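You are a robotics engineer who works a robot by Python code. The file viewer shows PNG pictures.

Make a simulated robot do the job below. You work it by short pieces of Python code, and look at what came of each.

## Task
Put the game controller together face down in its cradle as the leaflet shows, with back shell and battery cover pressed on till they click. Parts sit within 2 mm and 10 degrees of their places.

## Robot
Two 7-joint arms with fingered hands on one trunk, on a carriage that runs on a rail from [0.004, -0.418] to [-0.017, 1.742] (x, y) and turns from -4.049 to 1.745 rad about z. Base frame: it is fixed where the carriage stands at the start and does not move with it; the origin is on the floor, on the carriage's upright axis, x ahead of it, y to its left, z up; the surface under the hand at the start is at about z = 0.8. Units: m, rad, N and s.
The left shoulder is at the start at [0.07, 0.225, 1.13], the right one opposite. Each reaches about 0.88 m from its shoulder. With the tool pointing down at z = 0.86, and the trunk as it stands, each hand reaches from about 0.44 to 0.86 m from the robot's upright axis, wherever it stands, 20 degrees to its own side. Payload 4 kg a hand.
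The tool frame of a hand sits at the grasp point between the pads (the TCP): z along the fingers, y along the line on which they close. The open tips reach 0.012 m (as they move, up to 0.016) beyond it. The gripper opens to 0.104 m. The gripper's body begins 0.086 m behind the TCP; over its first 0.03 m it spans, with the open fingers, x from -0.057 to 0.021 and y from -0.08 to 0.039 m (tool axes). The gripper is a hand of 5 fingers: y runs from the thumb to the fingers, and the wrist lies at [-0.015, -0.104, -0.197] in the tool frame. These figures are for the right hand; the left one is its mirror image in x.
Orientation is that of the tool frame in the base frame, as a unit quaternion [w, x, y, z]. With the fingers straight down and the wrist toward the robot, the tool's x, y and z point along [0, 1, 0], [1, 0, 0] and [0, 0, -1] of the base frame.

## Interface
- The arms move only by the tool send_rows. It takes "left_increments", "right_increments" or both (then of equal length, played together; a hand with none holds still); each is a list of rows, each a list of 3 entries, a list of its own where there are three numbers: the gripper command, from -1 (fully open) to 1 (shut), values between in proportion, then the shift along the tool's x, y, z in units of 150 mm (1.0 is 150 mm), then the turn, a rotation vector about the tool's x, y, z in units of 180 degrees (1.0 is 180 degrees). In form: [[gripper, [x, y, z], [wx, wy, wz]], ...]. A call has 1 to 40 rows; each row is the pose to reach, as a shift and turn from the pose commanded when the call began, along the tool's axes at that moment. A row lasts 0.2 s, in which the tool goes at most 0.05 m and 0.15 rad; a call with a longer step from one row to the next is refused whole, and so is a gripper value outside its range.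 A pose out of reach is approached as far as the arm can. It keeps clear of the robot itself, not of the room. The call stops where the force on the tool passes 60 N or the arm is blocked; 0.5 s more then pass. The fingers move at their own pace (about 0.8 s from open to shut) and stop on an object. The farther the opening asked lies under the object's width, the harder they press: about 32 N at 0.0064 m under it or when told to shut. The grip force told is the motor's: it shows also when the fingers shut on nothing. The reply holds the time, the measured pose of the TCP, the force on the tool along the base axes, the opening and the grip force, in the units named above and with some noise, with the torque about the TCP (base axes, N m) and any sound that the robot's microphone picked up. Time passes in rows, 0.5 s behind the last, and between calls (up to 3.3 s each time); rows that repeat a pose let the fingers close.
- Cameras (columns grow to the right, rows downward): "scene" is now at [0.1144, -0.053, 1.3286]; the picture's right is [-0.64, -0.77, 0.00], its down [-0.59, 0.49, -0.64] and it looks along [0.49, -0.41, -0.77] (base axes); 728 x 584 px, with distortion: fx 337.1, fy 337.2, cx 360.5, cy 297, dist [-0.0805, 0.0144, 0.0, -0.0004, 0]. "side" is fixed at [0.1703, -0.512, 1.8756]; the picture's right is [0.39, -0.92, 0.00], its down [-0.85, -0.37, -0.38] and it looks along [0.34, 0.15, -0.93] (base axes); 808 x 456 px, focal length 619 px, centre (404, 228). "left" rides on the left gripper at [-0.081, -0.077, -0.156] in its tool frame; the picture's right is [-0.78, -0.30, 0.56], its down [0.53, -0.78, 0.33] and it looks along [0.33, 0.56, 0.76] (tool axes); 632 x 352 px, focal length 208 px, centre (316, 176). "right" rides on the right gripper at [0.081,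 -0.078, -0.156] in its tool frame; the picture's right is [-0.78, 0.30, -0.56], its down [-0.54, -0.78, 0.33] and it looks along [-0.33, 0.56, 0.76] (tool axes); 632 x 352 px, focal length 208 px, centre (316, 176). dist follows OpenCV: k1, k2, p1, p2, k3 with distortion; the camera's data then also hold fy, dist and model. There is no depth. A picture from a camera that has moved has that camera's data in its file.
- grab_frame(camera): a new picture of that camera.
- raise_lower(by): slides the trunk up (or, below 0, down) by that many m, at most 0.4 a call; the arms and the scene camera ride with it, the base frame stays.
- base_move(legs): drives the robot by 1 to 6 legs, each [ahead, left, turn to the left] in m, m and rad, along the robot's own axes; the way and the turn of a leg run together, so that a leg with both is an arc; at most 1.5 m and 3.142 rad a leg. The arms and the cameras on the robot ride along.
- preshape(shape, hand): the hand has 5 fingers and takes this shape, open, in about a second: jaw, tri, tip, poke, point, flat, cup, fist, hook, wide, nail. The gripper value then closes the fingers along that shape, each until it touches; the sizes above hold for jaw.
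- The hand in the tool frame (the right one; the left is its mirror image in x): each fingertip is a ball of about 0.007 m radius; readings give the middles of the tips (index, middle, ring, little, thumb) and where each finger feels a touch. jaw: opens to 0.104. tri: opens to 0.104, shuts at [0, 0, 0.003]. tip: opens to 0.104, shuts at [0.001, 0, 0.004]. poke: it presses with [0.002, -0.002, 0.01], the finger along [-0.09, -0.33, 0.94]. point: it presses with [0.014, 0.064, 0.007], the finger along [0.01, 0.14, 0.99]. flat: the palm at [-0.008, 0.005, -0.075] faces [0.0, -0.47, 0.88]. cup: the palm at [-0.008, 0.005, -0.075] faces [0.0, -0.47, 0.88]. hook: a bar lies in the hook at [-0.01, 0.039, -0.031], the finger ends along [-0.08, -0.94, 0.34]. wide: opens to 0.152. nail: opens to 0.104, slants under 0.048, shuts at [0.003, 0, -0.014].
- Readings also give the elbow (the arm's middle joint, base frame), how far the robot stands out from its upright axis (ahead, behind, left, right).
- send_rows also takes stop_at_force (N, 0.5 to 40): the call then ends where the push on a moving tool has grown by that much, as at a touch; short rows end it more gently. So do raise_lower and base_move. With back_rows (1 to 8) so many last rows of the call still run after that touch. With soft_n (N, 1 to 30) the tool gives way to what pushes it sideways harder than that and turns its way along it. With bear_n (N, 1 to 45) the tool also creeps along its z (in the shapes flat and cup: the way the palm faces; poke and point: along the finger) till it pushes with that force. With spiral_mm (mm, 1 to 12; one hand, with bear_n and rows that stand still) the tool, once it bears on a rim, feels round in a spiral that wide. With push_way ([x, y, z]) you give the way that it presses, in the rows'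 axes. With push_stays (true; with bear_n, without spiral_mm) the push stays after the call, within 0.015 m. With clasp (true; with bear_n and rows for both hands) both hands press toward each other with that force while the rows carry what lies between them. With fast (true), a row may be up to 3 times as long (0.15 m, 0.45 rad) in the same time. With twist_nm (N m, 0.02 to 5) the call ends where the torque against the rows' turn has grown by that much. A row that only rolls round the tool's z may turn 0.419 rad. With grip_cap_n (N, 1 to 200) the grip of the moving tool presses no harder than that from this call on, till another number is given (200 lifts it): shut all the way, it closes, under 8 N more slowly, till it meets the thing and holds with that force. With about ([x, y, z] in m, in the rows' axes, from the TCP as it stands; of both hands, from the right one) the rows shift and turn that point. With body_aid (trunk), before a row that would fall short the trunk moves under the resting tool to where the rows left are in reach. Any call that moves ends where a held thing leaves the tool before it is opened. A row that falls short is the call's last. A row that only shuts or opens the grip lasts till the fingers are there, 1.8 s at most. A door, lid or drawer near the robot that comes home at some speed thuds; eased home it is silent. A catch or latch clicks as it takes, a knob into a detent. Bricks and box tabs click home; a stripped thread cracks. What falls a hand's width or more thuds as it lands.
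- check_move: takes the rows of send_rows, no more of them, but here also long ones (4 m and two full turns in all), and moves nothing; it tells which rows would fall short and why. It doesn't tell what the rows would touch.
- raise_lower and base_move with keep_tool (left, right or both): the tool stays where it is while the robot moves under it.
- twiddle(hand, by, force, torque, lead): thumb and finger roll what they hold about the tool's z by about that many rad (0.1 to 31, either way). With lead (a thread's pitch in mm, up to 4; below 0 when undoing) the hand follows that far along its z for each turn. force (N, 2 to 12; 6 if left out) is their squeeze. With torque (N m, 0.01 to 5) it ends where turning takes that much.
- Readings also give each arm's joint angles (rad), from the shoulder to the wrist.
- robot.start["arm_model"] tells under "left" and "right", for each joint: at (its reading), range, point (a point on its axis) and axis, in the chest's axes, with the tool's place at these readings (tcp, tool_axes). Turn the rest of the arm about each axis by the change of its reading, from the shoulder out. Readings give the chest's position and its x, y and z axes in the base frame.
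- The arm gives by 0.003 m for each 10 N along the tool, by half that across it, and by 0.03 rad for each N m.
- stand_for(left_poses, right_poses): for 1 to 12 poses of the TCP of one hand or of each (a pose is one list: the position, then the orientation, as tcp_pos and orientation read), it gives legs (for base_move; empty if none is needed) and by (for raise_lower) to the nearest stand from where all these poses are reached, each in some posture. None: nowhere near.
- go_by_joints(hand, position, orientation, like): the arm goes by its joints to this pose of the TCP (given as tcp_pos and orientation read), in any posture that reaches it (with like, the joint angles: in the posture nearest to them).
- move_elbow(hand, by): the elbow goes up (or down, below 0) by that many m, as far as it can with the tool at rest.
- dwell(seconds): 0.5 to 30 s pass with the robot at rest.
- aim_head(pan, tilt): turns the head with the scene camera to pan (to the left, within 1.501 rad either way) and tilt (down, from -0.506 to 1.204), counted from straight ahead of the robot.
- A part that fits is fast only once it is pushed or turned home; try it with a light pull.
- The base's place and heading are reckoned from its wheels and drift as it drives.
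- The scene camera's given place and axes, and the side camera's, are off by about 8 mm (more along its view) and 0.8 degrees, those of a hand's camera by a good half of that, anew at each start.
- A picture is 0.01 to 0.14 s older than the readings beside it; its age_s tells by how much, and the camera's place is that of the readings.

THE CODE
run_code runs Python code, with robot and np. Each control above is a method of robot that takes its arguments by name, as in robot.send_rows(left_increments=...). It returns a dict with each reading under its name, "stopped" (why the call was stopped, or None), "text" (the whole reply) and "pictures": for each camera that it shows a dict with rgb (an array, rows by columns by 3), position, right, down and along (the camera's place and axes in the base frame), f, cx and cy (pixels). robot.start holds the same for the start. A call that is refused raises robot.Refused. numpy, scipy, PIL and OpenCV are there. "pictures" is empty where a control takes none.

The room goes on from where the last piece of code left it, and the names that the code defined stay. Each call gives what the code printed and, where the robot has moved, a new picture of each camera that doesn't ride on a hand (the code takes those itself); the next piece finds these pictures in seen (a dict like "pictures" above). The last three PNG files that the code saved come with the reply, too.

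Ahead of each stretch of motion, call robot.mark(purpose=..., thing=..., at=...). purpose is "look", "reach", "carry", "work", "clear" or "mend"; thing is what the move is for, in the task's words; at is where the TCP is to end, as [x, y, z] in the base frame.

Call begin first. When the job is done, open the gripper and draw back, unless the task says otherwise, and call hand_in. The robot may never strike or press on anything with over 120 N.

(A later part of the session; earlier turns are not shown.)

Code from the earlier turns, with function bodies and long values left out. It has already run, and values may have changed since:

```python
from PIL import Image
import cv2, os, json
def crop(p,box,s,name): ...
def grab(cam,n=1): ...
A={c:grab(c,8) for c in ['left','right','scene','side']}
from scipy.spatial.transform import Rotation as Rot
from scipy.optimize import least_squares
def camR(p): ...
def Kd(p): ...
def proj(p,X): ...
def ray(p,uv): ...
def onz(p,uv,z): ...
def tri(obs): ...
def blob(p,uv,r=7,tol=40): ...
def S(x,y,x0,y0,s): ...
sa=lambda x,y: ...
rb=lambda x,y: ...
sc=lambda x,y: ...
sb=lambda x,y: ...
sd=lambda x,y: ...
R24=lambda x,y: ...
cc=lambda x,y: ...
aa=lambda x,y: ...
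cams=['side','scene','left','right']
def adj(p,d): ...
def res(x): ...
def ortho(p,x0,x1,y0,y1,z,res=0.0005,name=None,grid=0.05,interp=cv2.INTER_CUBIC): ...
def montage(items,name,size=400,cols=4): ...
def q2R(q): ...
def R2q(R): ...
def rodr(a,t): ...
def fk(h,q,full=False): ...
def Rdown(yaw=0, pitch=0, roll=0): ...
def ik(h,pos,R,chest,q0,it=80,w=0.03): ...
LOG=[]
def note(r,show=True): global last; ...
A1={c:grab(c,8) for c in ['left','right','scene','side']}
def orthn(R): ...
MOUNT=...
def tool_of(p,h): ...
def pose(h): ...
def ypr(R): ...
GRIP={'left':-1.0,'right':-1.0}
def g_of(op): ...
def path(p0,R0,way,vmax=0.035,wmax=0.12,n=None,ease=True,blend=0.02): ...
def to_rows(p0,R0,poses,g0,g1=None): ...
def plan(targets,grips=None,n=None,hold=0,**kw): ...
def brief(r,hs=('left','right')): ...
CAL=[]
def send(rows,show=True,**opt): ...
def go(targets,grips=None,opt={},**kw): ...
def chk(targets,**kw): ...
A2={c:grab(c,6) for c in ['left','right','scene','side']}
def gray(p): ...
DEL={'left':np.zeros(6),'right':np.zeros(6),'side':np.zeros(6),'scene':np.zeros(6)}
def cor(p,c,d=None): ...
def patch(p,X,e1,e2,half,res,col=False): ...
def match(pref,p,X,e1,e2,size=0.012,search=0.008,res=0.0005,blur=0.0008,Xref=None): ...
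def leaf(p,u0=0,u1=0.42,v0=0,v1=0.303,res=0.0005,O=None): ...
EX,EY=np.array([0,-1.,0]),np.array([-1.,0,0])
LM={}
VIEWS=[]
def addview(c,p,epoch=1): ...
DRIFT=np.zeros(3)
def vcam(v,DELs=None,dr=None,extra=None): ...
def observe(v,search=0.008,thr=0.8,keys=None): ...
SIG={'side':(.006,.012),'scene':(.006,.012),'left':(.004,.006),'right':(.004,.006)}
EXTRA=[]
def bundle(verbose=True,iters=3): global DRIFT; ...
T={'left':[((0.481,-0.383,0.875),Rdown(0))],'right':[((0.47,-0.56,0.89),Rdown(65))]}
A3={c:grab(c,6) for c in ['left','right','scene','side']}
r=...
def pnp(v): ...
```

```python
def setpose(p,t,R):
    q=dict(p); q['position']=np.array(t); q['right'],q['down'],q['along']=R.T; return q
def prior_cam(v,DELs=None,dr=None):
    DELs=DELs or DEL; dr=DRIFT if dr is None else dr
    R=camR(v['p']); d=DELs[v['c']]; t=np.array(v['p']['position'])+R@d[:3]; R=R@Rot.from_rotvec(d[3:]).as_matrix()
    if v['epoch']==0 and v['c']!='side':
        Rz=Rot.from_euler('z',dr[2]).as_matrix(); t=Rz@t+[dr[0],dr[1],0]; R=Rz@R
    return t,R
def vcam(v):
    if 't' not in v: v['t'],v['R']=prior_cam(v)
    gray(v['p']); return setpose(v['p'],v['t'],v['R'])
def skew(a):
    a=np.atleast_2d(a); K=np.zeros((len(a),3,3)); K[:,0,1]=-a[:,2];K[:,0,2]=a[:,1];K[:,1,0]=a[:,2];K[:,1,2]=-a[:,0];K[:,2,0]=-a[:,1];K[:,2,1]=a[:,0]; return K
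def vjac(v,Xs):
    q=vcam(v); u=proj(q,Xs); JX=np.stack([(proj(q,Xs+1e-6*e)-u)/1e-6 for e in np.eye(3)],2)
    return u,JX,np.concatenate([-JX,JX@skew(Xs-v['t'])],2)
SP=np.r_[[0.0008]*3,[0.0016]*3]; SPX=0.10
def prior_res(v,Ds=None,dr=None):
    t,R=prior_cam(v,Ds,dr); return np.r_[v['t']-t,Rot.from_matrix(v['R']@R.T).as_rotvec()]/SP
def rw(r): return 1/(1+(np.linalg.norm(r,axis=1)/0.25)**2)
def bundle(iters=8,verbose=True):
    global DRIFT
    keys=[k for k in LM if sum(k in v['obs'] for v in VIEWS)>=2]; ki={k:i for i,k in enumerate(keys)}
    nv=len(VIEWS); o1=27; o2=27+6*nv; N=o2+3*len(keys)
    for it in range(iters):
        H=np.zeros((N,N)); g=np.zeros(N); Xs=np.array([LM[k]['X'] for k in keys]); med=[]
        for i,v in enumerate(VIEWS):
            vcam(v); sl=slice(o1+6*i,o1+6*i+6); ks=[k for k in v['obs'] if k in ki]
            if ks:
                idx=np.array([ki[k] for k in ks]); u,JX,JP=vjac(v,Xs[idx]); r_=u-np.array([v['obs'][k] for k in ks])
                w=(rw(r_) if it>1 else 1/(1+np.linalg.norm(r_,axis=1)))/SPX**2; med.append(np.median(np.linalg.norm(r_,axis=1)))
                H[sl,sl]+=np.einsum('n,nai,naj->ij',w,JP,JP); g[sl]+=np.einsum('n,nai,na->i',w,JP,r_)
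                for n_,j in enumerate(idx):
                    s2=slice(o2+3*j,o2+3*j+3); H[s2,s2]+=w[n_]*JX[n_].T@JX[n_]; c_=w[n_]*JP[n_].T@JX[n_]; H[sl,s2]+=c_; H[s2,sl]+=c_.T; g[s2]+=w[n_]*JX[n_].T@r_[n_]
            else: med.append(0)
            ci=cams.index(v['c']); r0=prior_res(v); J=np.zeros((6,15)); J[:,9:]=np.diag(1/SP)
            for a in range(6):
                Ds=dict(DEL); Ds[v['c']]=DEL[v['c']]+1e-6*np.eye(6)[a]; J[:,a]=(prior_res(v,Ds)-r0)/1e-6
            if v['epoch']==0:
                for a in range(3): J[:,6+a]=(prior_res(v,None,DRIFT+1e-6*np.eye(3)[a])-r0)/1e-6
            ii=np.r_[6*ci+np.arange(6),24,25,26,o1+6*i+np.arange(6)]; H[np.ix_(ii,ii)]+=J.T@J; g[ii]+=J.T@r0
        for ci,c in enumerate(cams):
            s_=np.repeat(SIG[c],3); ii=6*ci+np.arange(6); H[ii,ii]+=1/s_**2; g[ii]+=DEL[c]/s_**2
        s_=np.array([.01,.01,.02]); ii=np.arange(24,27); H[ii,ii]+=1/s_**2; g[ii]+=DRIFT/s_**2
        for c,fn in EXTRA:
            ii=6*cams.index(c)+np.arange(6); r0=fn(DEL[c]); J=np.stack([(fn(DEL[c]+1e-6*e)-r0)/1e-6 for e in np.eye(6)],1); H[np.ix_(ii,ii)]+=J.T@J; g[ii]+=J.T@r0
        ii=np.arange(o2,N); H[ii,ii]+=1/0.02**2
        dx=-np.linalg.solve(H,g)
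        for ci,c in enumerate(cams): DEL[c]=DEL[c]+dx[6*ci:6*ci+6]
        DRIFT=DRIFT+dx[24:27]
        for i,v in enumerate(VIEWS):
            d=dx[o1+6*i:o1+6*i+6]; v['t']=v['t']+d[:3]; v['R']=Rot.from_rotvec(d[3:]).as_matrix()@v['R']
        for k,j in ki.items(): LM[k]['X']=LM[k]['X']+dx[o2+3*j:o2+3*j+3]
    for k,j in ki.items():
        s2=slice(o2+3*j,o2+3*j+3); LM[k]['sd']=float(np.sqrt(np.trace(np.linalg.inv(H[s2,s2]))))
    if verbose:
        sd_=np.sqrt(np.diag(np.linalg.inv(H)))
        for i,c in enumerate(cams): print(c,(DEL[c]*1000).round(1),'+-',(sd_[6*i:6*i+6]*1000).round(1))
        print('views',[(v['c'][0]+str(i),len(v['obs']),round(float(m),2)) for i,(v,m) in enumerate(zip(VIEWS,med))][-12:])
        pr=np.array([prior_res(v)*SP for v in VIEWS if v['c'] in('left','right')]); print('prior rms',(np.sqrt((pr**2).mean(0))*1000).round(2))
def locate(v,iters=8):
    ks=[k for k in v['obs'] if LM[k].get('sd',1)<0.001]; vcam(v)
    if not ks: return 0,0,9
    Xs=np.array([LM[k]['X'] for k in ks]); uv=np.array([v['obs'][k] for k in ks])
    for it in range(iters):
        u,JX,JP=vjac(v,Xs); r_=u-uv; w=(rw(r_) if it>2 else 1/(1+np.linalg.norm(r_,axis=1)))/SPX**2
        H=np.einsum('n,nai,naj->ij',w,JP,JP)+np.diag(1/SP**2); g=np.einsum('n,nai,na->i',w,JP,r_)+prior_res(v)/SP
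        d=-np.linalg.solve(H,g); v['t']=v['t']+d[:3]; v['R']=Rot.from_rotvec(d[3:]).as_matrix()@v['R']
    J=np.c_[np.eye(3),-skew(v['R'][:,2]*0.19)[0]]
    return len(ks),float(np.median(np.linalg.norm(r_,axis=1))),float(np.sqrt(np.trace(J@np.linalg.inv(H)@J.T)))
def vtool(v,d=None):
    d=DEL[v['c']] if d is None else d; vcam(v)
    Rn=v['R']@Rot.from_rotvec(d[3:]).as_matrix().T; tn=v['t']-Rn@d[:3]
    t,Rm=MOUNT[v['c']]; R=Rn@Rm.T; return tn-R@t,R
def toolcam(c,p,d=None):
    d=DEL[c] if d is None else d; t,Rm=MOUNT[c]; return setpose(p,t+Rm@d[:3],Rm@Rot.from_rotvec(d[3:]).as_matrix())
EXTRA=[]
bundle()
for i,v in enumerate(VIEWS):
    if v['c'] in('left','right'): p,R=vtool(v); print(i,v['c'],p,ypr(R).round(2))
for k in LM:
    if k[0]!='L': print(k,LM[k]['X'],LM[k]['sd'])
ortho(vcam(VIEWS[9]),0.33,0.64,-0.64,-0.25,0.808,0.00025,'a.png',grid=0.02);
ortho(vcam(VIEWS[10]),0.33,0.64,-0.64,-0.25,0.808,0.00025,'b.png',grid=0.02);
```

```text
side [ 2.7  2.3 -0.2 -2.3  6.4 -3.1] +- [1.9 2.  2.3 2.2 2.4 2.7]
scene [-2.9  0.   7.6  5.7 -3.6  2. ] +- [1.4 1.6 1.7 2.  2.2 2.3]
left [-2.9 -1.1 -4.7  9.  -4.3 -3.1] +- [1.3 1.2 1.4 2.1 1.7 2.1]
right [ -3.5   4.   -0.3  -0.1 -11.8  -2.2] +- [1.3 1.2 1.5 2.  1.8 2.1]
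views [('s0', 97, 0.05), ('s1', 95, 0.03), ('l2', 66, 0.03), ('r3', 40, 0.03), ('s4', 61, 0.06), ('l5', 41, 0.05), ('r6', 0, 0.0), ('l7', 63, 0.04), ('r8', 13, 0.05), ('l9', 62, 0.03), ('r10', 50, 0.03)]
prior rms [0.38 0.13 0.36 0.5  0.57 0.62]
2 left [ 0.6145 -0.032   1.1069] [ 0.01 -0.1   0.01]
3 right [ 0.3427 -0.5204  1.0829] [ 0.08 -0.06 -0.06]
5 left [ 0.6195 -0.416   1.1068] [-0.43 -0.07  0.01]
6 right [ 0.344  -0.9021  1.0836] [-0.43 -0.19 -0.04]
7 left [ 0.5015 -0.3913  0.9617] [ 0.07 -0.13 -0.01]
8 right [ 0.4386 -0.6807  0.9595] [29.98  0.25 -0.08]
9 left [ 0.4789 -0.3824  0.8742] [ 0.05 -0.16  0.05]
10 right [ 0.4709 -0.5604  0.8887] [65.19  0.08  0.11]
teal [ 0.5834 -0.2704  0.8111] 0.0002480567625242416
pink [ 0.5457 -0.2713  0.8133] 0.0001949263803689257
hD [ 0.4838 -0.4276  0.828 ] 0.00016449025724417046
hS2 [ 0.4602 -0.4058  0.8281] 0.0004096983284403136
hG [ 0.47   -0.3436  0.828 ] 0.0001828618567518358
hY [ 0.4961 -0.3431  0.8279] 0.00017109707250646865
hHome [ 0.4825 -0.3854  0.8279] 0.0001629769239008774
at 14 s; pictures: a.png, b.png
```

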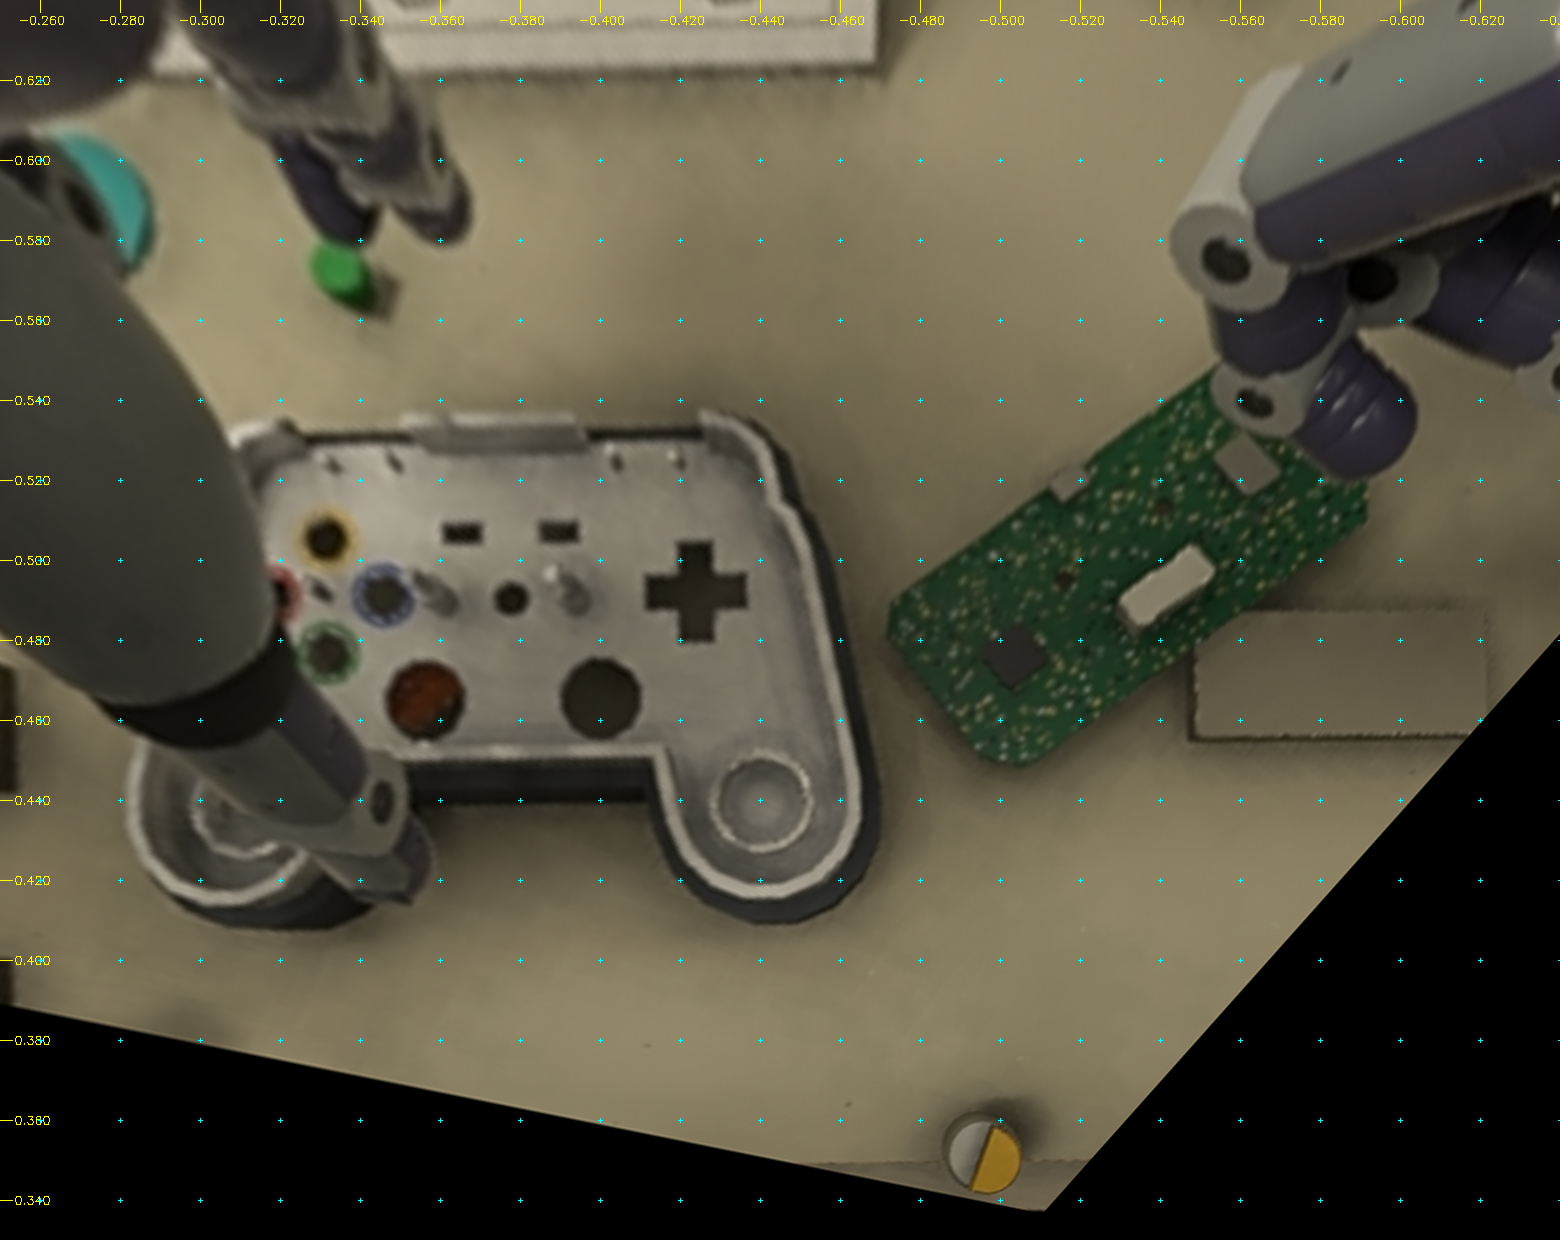

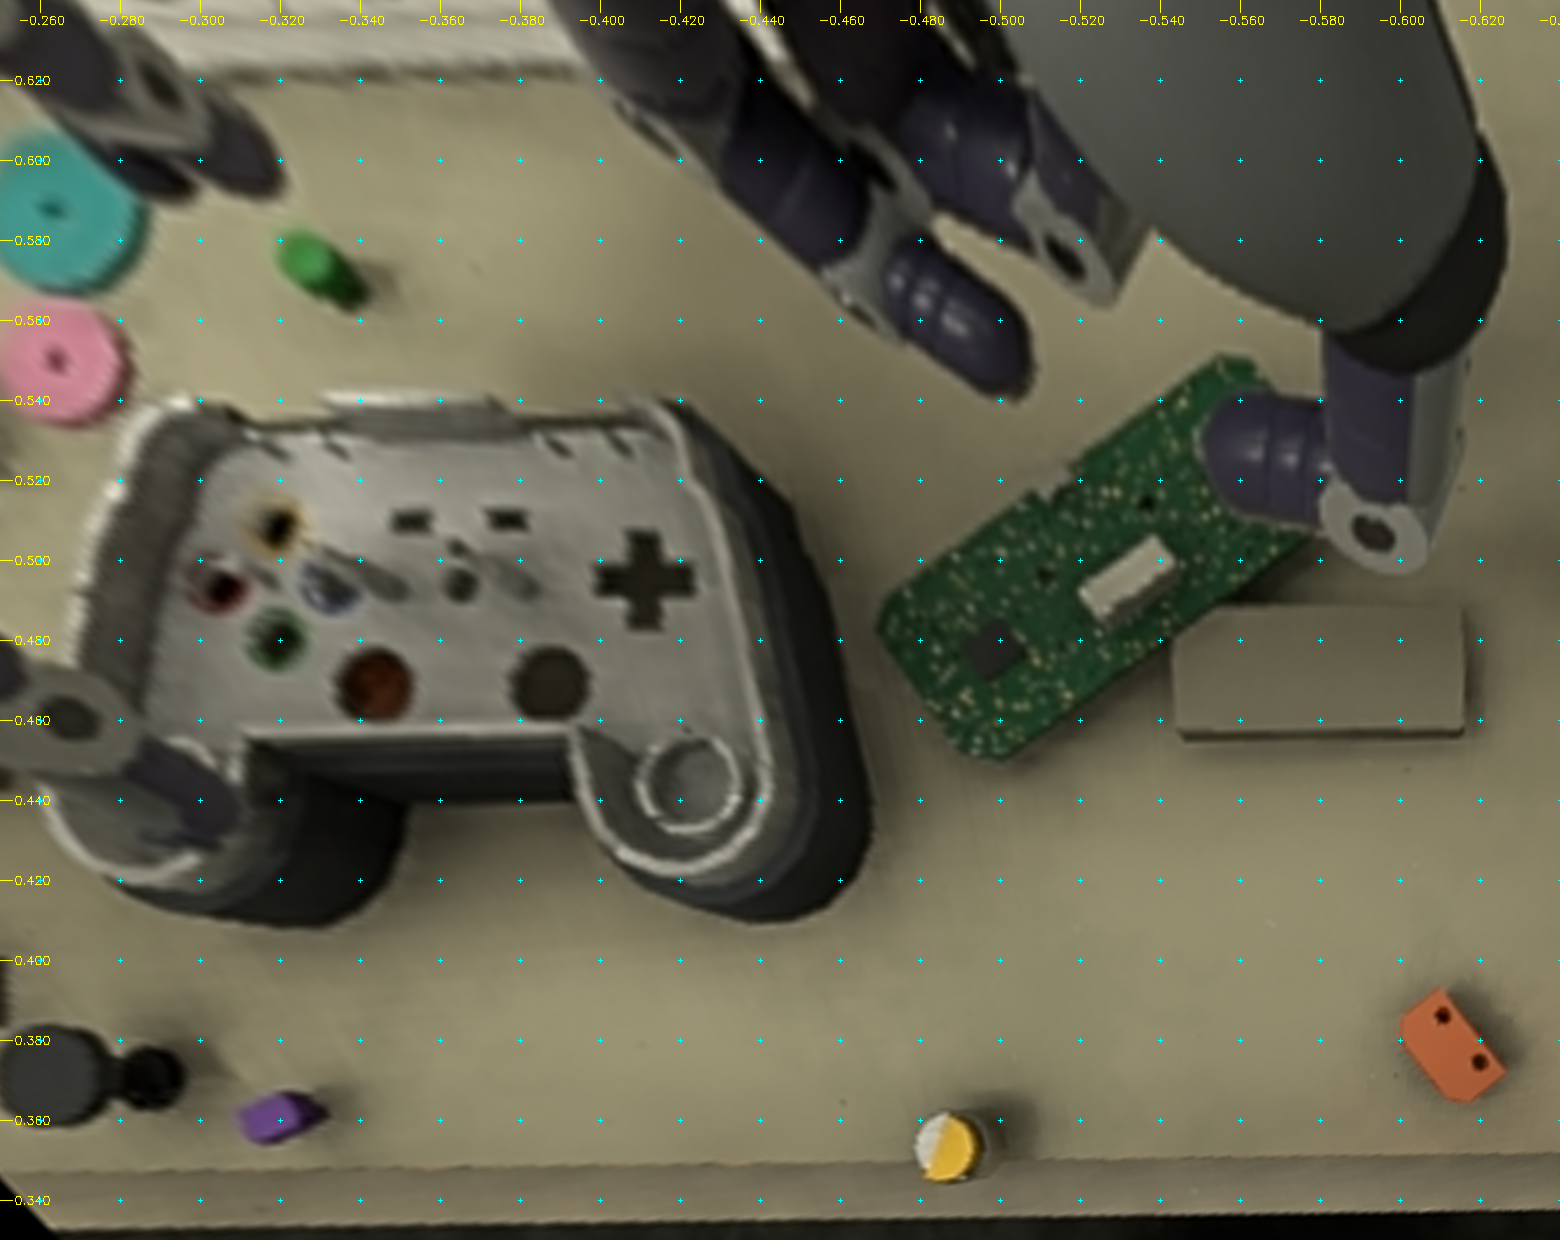

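```python
def orth2(vs,cx,cy,half,z,name='a.png',size=760,grid=0.005,cols=2,gain=1.0,marks=[]):
    ims=[]; res=2*half/size
    for v in vs:
        q=vcam(v) if 'obs' in v else v
        im=ortho(q,cx-half,cx+half,cy-half,cy+half,z,res,None,None)[:size,:size].copy()
        if gain!=1: im=np.clip(255*(im/255.)**(1/gain),0,255).astype(np.uint8)
        if grid:
            for x in np.arange(np.ceil((cx-half)/grid)*grid,cx+half,grid):
                r=int(round((cx+half-x)/res)); cv2.putText(im,'%.0f'%(x*1000),(2,r+4),0,.4,(255,255,0),1)
                for y in np.arange(np.ceil((cy-half)/grid)*grid,cy+half,grid): cv2.circle(im,(int(round((cy+half-y)/res)),r),1,(0,255,255),-1)
            for y in np.arange(np.ceil((cy-half)/grid)*grid,cy+half,grid): cv2.putText(im,'%.0f'%(-y*1000),(int(round((cy+half-y)/res))-12,12),0,.4,(255,255,0),1)
        for m,col in marks:
            W=onz(q,proj(q,m),z); pp=np.c_[(cy+half-W[:,1])/res,(cx+half-W[:,0])/res]
            if len(pp)==1: cv2.drawMarker(im,tuple(int(round(a)) for a in pp[0]),col,cv2.MARKER_CROSS,14,1)
            else: cv2.polylines(im,[np.round(pp*16).astype(np.int32)],False,col,1,cv2.LINE_AA,4)
        ims.append(im)
    while len(ims)%cols: ims.append(np.zeros_like(ims[0]))
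    Image.fromarray(np.vstack([np.hstack(ims[i:i+cols]) for i in range(0,len(ims),cols)])).save(name)
def trio(z,*obs):
    X_,e=tri([(vcam(v),proj(vcam(v),(x,y,z))[0]) for v,x,y in obs]); return X_,e
def circ(c,r,n=48): a=np.linspace(0,2*np.pi,n+1); return np.array(c)+r*np.c_[np.cos(a),np.sin(a),0*a]
V=VIEWS
print(trio(0.808,(V[9],0.453,-0.4155),(V[10],0.457,-0.394)))
print(trio(0.808,(V[9],0.5355,-0.3935),(V[10],0.5405,-0.3725)))
print(trio(0.808,(V[9],0.5355,-0.3505),(V[10],0.5405,-0.3305)))
print('speck',trio(0.808,(V[9],0.364,-0.462),(V[10],0.3645,-0.4605)))
orth2([V[9],V[10],V[8],V[0]],0.482,-0.405,0.07,0.837,gain=1.8,grid=0.01)
```

```text
(array([ 0.445 , -0.422 ,  0.8396]), [array([0.2, 0.8]), array([0.5, 0.2])])
(array([ 0.5167, -0.4032,  0.8394]), [array([0. , 0.1]), array([0., 0.])])
(array([ 0.5174, -0.3656,  0.8383]), [array([-0., -0.]), array([-0., -0.])])
speck (array([ 0.3644, -0.462 ,  0.8106]), [array([-0. , -0.1]), array([-0., -0.])])
at 14 s; pictures: a.png
```

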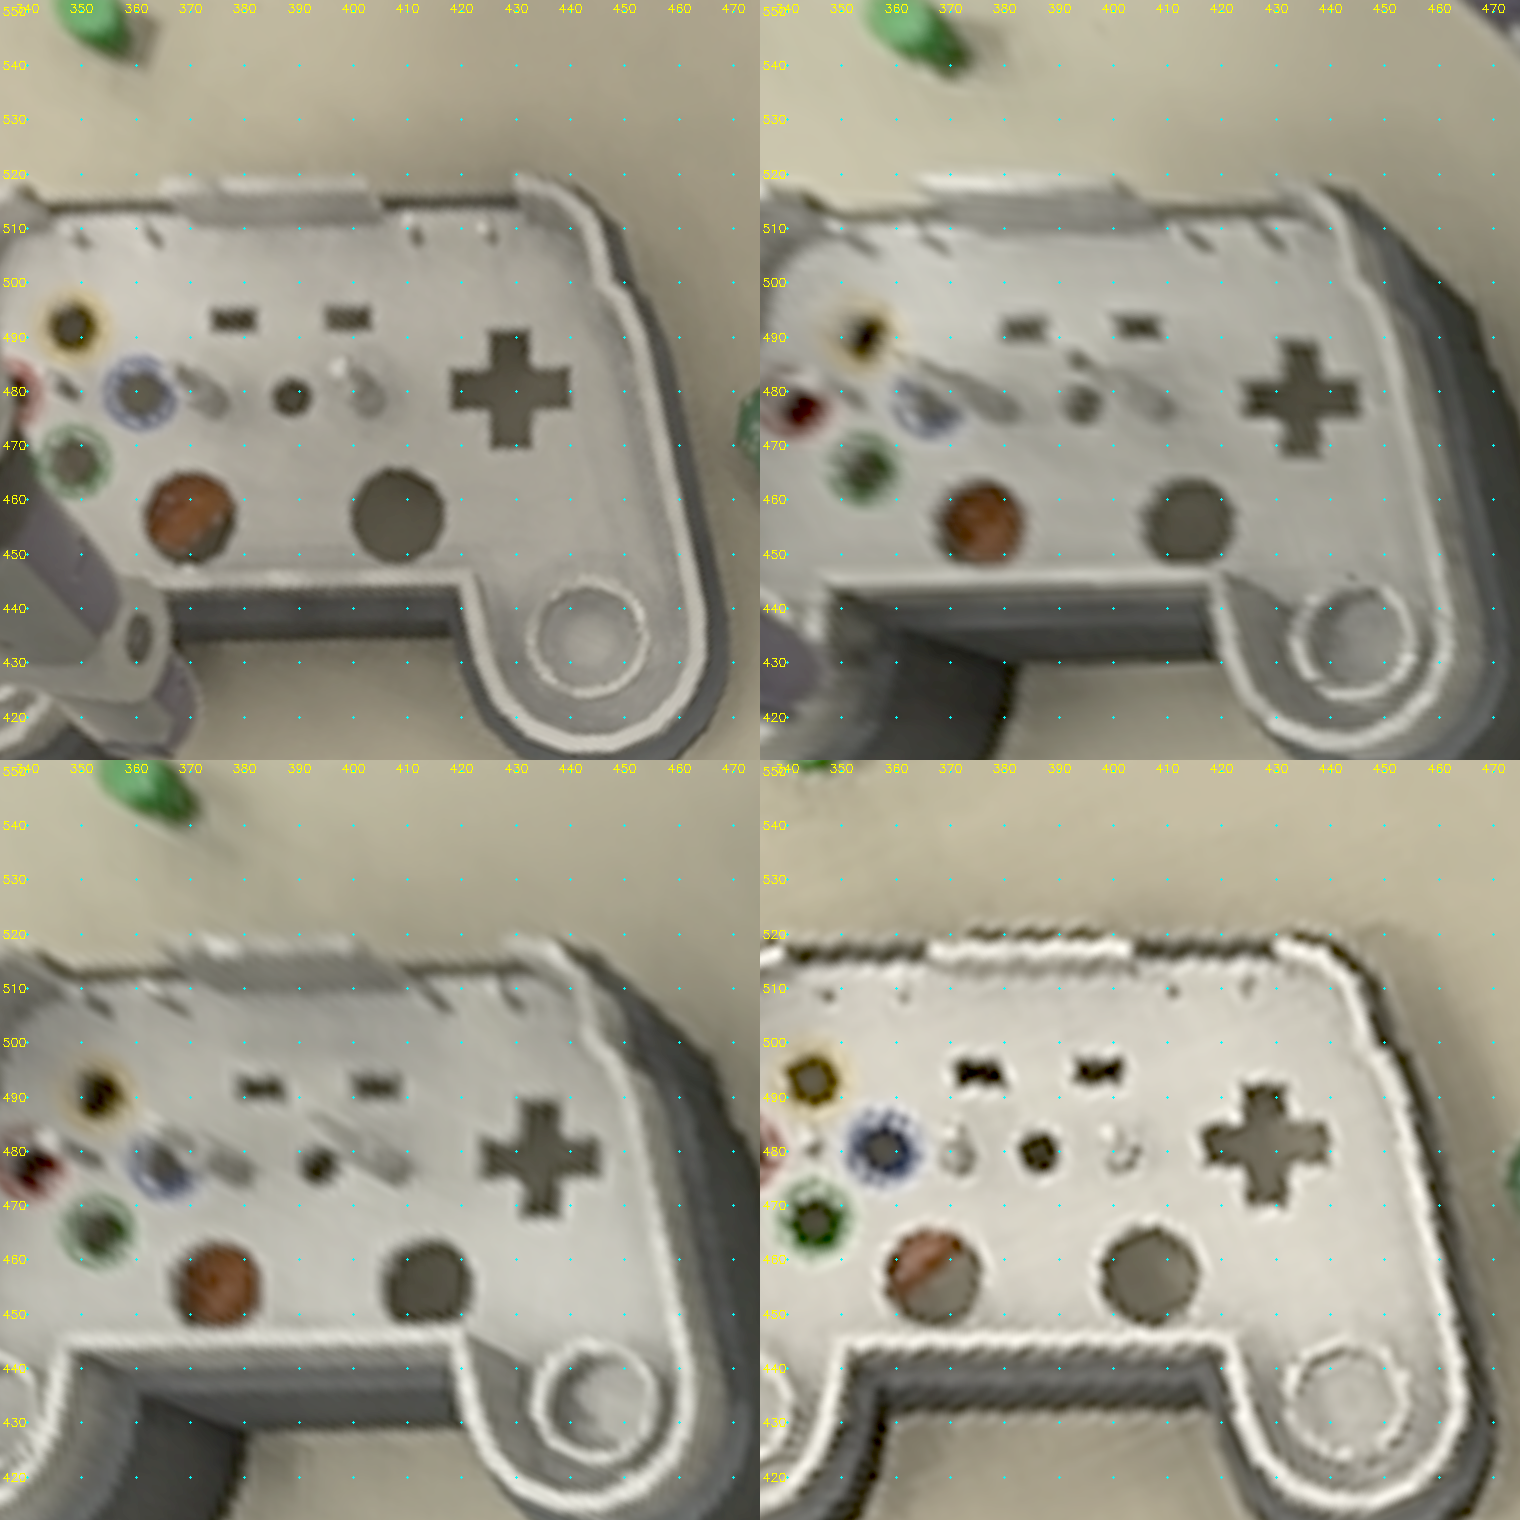

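```python
def addlm(k,vi,Xp,size,e=(EX,EY)):
    Xp=np.array(Xp,float); LM[k]=dict(X=Xp,e=e,size=size,v=vi,uv=proj(vcam(VIEWS[vi]),Xp)[0])
def onplane(vi,x,y,z0,z): q=vcam(VIEWS[vi]); return onz(q,proj(q,(x,y,z0)),z)[0]
new=[]
for i,(x,y) in enumerate([(0.476,-0.503),(0.484,-0.484),(0.462,-0.503),(0.495,-0.515),(0.513,-0.541),(0.505,-0.56),(0.478,-0.525),(0.522,-0.563)]):
    addlm('P%d'%i,9,onplane(9,x,y,0.808,0.8125),0.008); new.append('P%d'%i)
addlm('sp0',9,onplane(9,0.364,-0.462,0.808,0.8105),0.003); new.append('sp0')
for k,(x,y),z,sz in [('nA',(0.389,-0.067),0.8155,.009),('nB',(0.389,-0.113),0.8155,.009),('nC',(0.390,-0.158),0.8155,.009),('nD',(0.391,-0.204),0.8155,.009),('nE',(0.3915,-0.249),0.8155,.009),
                     ('nF',(0.4565,-0.138),0.8155,.008),('nG',(0.457,-0.183),0.8155,.008),('tx0',(0.352,-0.085),0.8105,.005),('tx1',(0.352,-0.11),0.8105,.005),('tx2',(0.352,-0.14),0.8105,.005)]:
    addlm(k,0,(x,y+0.003,z),sz); new.append(k)
for k,(x,y) in {'hSelL':(0.4965,-0.3745),'hSelR':(0.4968,-0.3958),'hB':(0.483,-0.3565)}.items(): addlm(k,9,(x,y,0.828),0.007); new.append(k)
for v in VIEWS: observe(v,0.005,keys=new)
bundle()
for k in new: print(k,LM[k]['X'],round(LM[k].get('sd',9),4),sum(k in v['obs'] for v in VIEWS))
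CUR={}
def look(hs=('left','right'),n=4,keep=True,show=True):
    for h in hs:
        v=dict(c=h,p=grab(h,n),epoch=1,obs={},time=last['time_s'],tips=np.array(last[h+'_fingertips']),shape=last[h+'_shape'])
        observe(v,0.004); a=locate(v)
        if keep: VIEWS.append(v)
        CUR[h]=v; p,R=vtool(v)
        if show: print(h,'view',len(VIEWS)-1,'tool',p,ypr(R).round(2),'n,res,sd',a[0],round(a[1],2),round(a[2]*1000,2),'vs cmd',((p-CMD[h][0])*1000).round(1) if h in CMD else '')
CUR={'left':VIEWS[9],'right':VIEWS[10]}
for h in CUR: CUR[h]['time']=last['time_s']; CUR[h]['tips']=np.array(last[h+'_fingertips']); CUR[h]['shape']=last[h+'_shape']
CMD={h:vtool(CUR[h]) for h in CUR}
def rpose(h): return tool_of(robot.grab_frame(camera=h)['pictures'][h],h)
def pose(h):
    if CUR[h]['time']!=last['time_s']: look((h,),n=2,keep=False,show=False)
    return vtool(CUR[h])
def send(rows,show=True,**opt):
    r=robot.send_rows(**rows,**opt); note(r,False)
    hs=[k.split('_')[0] for k in rows]
    for h in hs:
        e=rows[h+'_increments'][-1]; GRIP[h]=e[0]; p,R=CMD[h]
        CMD[h]=(p+R@np.array(e[1])*0.15,R@Rot.from_rotvec(np.array(e[2])*np.pi).as_matrix())
    if show: brief(r,hs)
    if r['stopped'] or 'bear_n' in opt:
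        for h in hs: CMD[h]=pose(h)
    return r
def brief(r,hs=('left','right')):
    print('t',r['time_s'],'stopped:',r['stopped'])
    for h in hs: print(' ',h,r[h+'_tcp_pos'],'F',r[h+'_ft_force'],'T',r[h+'_ft_torque'],'open',r[h+'_opening'],'gf',r[h+'_gripper_force'],'tips',r[h+'_fingertips'][0],r[h+'_fingertips'][4])
    known=('time_s','left_tcp','right_tcp','left_ori','right_ori','left_ft','right_ft','left_open','right_open','left_gripper','right_gripper','left_shape','right_shape','left_fingertips','right_fingertips','left_joint','right_joint','left_elbow','right_elbow','trunk','robot x','stands','chest','head pan','left joints allow','right joints allow')
    for l in r['text'].split('\n'):
        if not l.startswith(known): print('  >',l)
robot.mark(purpose='reach',thing='front shell',at=[0.481,-0.3853,0.846])
r=go({'left':[((0.481,-0.3853,0.848),Rdown(0.7))]},grips={'left':g_of(0.088)})
print(r['left_fingertips'])
look()
montage([(CUR['left']['p'],(330,220),110),(CUR['right']['p'],(290,90),70)],'a.png',size=800,cols=2);
```

```text
side [ 2.4  1.9 -0.9 -2.7  6.9 -3.4] +- [1.7 1.9 2.3 2.1 2.3 2.6]
scene [-2.7  1.   7.8  7.1 -3.4  1.7] +- [1.3 1.5 1.6 1.8 2.1 2.2]
left [-2.8 -1.3 -4.6  9.4 -3.7 -3.5] +- [1.2 1.1 1.3 2.  1.6 1.9]
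right [ -3.2   4.1  -0.3  -0.9 -11.8  -3.1] +- [1.2 1.1 1.4 1.9 1.7 1.9]
views [('s0', 112, 0.06), ('s1', 107, 0.04), ('l2', 66, 0.03), ('r3', 50, 0.04), ('s4', 74, 0.06), ('l5', 47, 0.06), ('r6', 1, 0.01), ('l7', 76, 0.03), ('r8', 20, 0.05), ('l9', 75, 0.03), ('r10', 56, 0.04)]
prior rms [0.44 0.17 0.45 0.53 0.77 0.58]
P0 [ 0.4733 -0.5018  0.8165] 0.0002 6
P1 [ 0.4821 -0.4839  0.8132] 0.0003 4
P2 [ 0.4595 -0.5018  0.8174] 0.0002 5
P3 [ 0.4922 -0.5138  0.8148] 0.0003 2
P4 [ 0.5095 -0.539   0.8151] 0.0009 2
P5 [ 0.4994 -0.5551  0.8205] 0.0007 2
P6 [ 0.4735 -0.5217  0.8216] 0.0008 2
P7 [ 0.5169 -0.5596  0.8174] 0.0002 7
sp0 [ 0.3644 -0.4624  0.81  ] 0.0002 4
nA [ 0.3886 -0.065   0.8177] 0.0005 3
nB [ 0.3884 -0.1115  0.8185] 0.0004 3
nC [ 0.3894 -0.1563  0.8182] 0.0003 4
nD [ 0.3904 -0.202   0.8179] 0.0003 4
nE [ 0.3909 -0.2471  0.8182] 0.0003 4
nF [ 0.4558 -0.136   0.8178] 0.0002 5
nG [ 0.4566 -0.1809  0.8177] 0.0002 6
tx0 [ 0.3518 -0.082   0.8101] 0.0005 3
tx1 [ 0.352  -0.107   0.8105] 9 1
tx2 [ 0.352  -0.1369  0.8097] 0.0005 3
hSelL [ 0.4967 -0.3746  0.8275] 0.0002 9
hSelR [ 0.4971 -0.396   0.8276] 0.0002 9
hB [ 0.4834 -0.3566  0.8276] 0.0002 8
t 14.5 stopped: None
  left [0.4802, -0.383, 0.8477] F [-0.2, -0.1, -0.5] T [0.0, -0.03, -0.02] open 0.0881 gf 0.1 tips [-0.0087, 0.0493, 0.004] [-0.0007, -0.049, 0.0037]
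[[-0.0087, 0.0493, 0.004], [0.0088, 0.052, 0.0044], [0.025, -0.0069, -0.0547], [0.0363, -0.0073, -0.063], [-0.0007, -0.049, 0.0037]]
left view 11 tool [ 0.48   -0.385   0.8475] [0.55 0.43 0.01] n,res,sd 66 0.04 0.06 vs cmd [-1.   0.3 -0.5]
right view 12 tool [ 0.4707 -0.561   0.8886] [65.11  0.07  0.11] n,res,sd 63 0.05 0.16 vs cmd [ 0.  -0.3 -0.1]
at 15 s; pictures: scene, side, a.png
```

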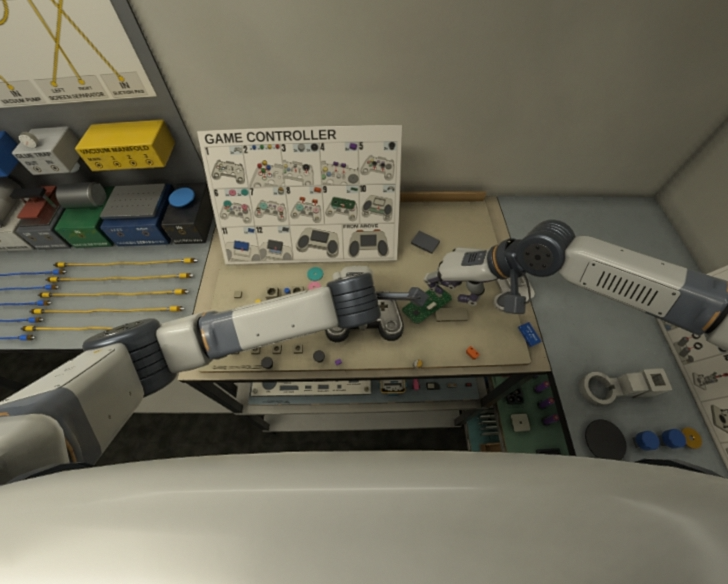

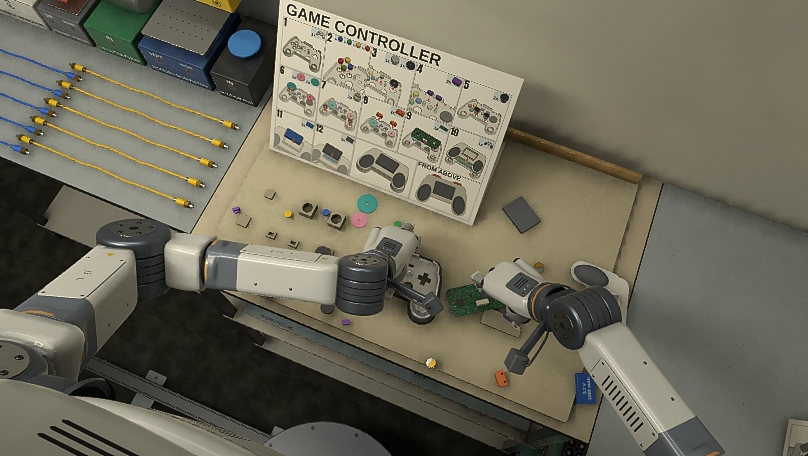

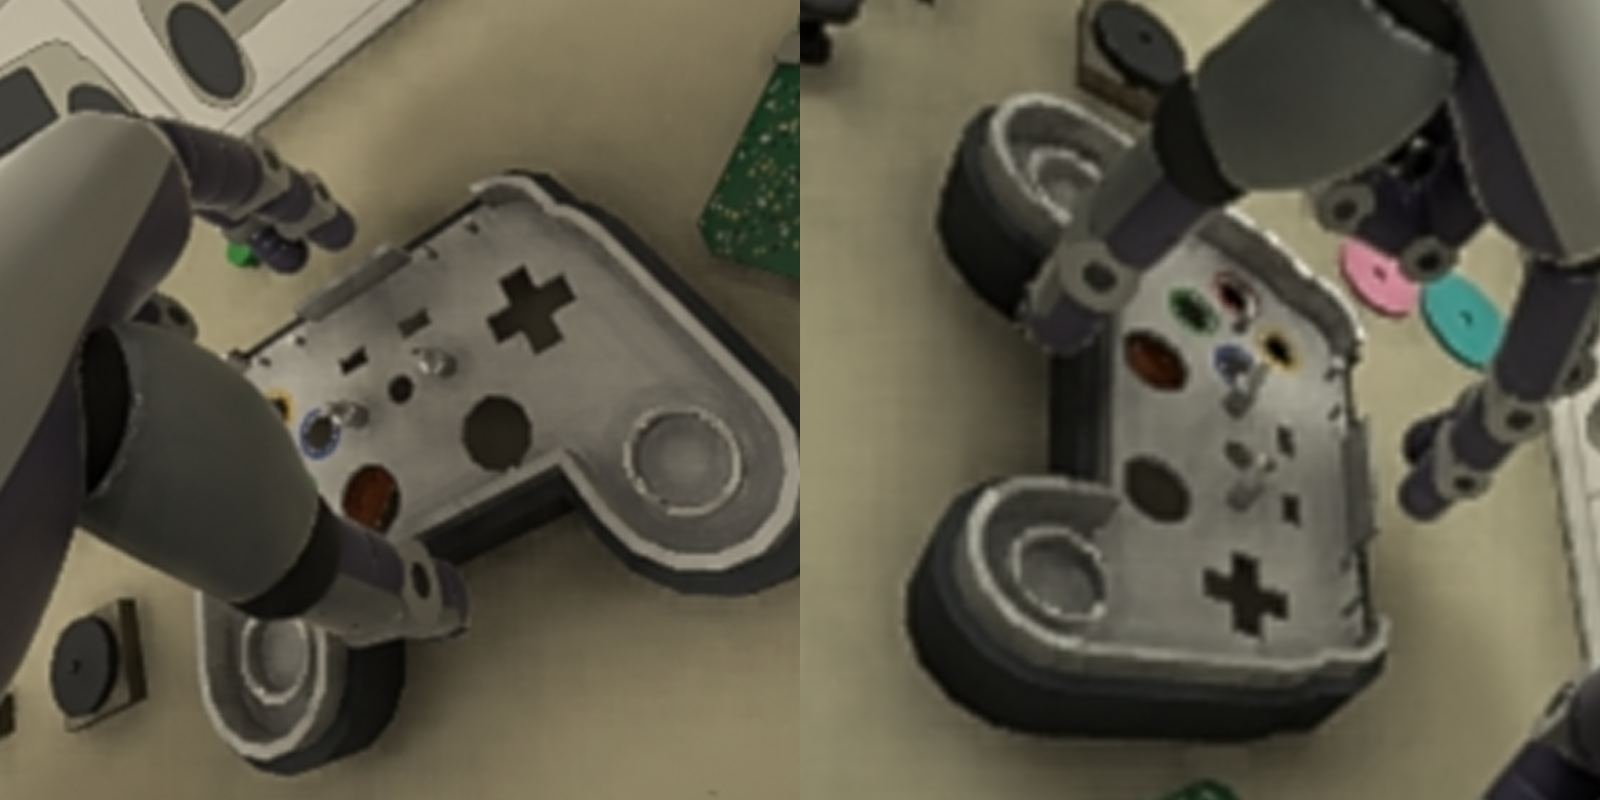

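```python
def tipsW(v):
    p,R=vtool(v); return v['tips']@R.T+p
def sph(q,c,r):
    a=c-q['position']; a/=np.linalg.norm(a); e1=np.cross(a,[0,0,1.]); e1/=np.linalg.norm(e1); e2=np.cross(a,e1); t=np.linspace(0,2*np.pi,40)
    return c+r*(np.cos(t)[:,None]*e1+np.sin(t)[:,None]*e2)
def zoom(items,name='a.png',size=520,cols=3,gain=1.5):
    """items: (view, world centre, half-width m, [(pts,colour)])"""
    ims=[]
    for v,c,half,marks in items:
        q=vcam(v); cu=proj(q,c)[0]; r=half*q['f']/((np.array(c)-q['position'])@q['along']); s=size/(2*r)
        M=np.array([[s,0,size/2-.5-s*cu[0]],[0,s,size/2-.5-s*cu[1]]])
        im=cv2.warpAffine(q['rgb'],M,(size,size),flags=cv2.INTER_CUBIC); im=np.clip(255*(im/255.)**(1/gain),0,255).astype(np.uint8)
        for m,col in marks:
            pp=proj(q,m)@M[:,:2].T+M[:,2]
            if len(pp)==1: cv2.drawMarker(im,tuple(int(round(a)) for a in pp[0]),col,cv2.MARKER_CROSS,12,1)
            else: cv2.polylines(im,[np.round(pp*16).astype(np.int32)],False,col,1,cv2.LINE_AA,4)
        ims.append(im)
    while len(ims)%cols: ims.append(np.zeros_like(ims[0]))
    Image.fromarray(np.vstack([np.hstack(ims[i:i+cols]) for i in range(0,len(ims),cols)])).save(name)
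YL=(255,255,0); CY=(0,255,255); RE=(255,0,0); MG=(255,0,255)
it=[]
for v,vo,js in [(CUR['left'],CUR['left'],[0,4]),(CUR['right'],CUR['left'],[0,4]),(CUR['right'],CUR['right'],[0,4]),(CUR['left'],CUR['right'],[0,4])]:
    W=tipsW(vo)
    for j in js: it.append((v,W[j],0.018,[(sph(vcam(v),W[k],0.007),YL) for k in [0,1,4]]))
zoom(it,cols=4,size=420,gain=1.8)
```

```text
at 15 s; pictures: a.png
```

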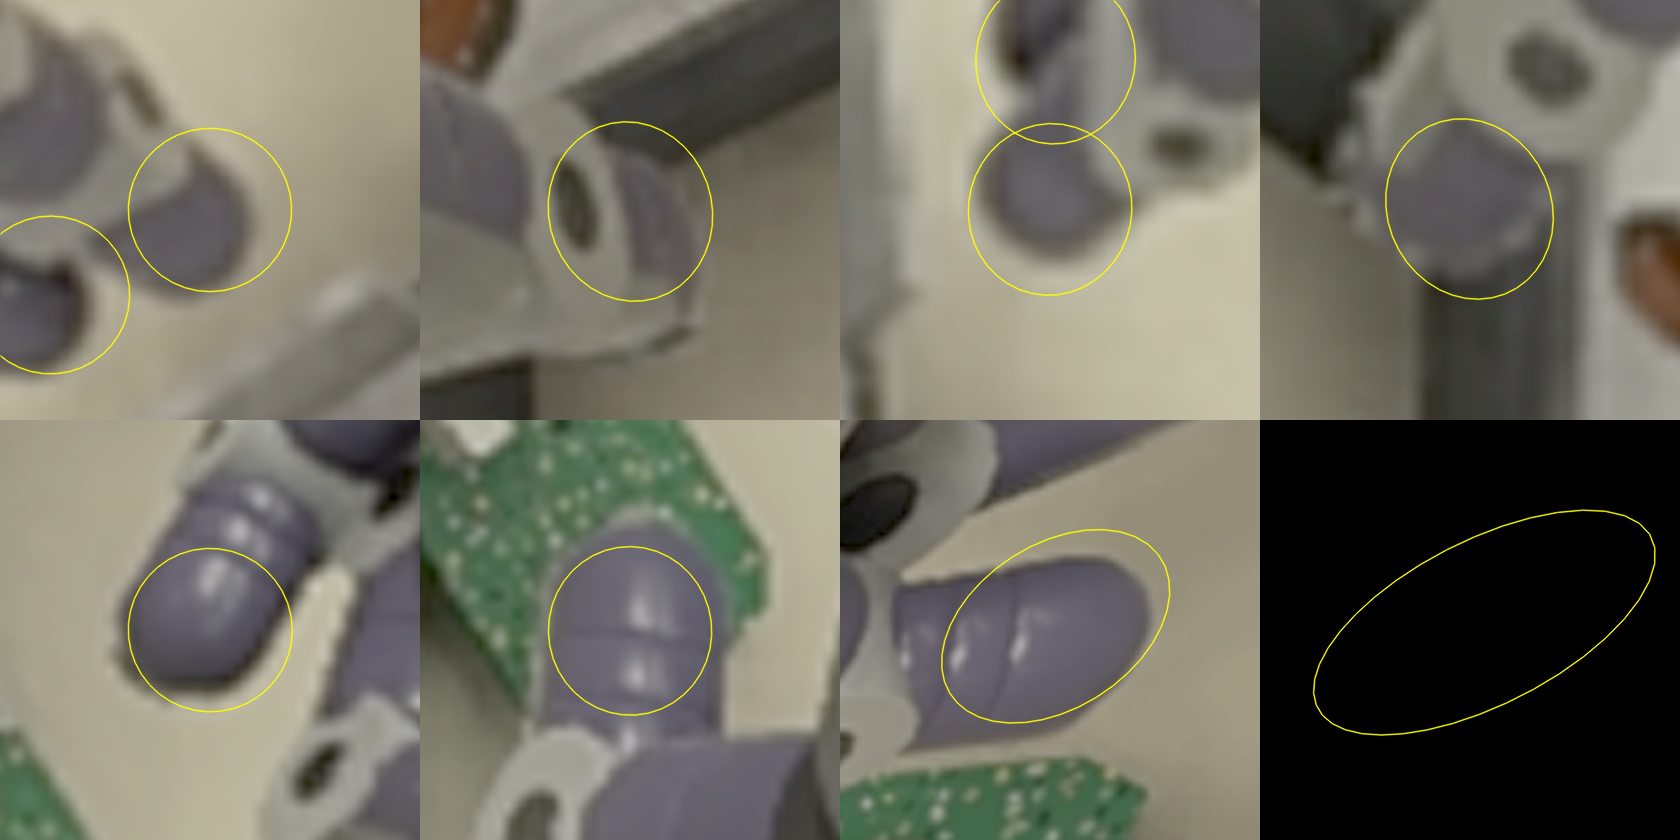

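```python
robot.mark(purpose='reach',thing='front shell',at=[0.481,-0.3853,0.8405])
r=go({'left':[((0.481,-0.3853,0.8405),Rdown(0.7))]},n=2)
def grip(h,g,n=2,**opt): return send({h+'_increments':[[float(g),[0,0,0],[0,0,0]]]*n},**opt)
r=grip('left',g_of(0.06),n=2,grip_cap_n=8)
print(r['left_fingertips'])
look()
Vshell0=CUR['left']; Pshell0=vtool(Vshell0)
montage([(CUR['left']['p'],(330,220),110),(CUR['right']['p'],(290,90),70)],'a.png',size=800,cols=2);
```

```text
t 15.3 stopped: None
  left [0.481, -0.3838, 0.8403] F [-0.2, 0.0, -1.2] T [-0.01, 0.02, 0.01] open 0.0875 gf 0.0 tips [-0.0089, 0.0513, 0.0042] [0.0001, -0.051, 0.0031]
t 16.7 stopped: None
  left [0.481, -0.3845, 0.8413] F [-0.3, 0.2, 3.0] T [0.0, -0.05, -0.01] open 0.07 gf 7.9 tips [-0.0086, 0.0421, 0.0038] [0.0006, -0.0429, 0.0026]
  > left_mean force: [0.16, 0.01, 1.91]
  > left_touch: [[-0.0099, 0.037, 0.0054], [0.0093, 0.0386, 0.0056], -, -, [0.0001, -0.0388, 0.004]]
  > right_mean force: [-0.01, -0.1, -0.2]
[[-0.0086, 0.0421, 0.0038], [0.0092, 0.042, 0.0034], [0.0244, -0.0071, -0.0624], [0.0366, -0.0067, -0.0668], [0.0006, -0.0429, 0.0026]]
left view 13 tool [ 0.482  -0.3846  0.8415] [ 0.58 -0.22 -0.02] n,res,sd 67 0.05 0.07 vs cmd [-0.1  1.   0.6]
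right view 14 tool [ 0.4704 -0.561   0.8887] [65.11  0.06  0.09] n,res,sd 62 0.05 0.18 vs cmd [-0.3 -0.3 -0. ]
at 17 s; pictures: scene, side, a.png
```

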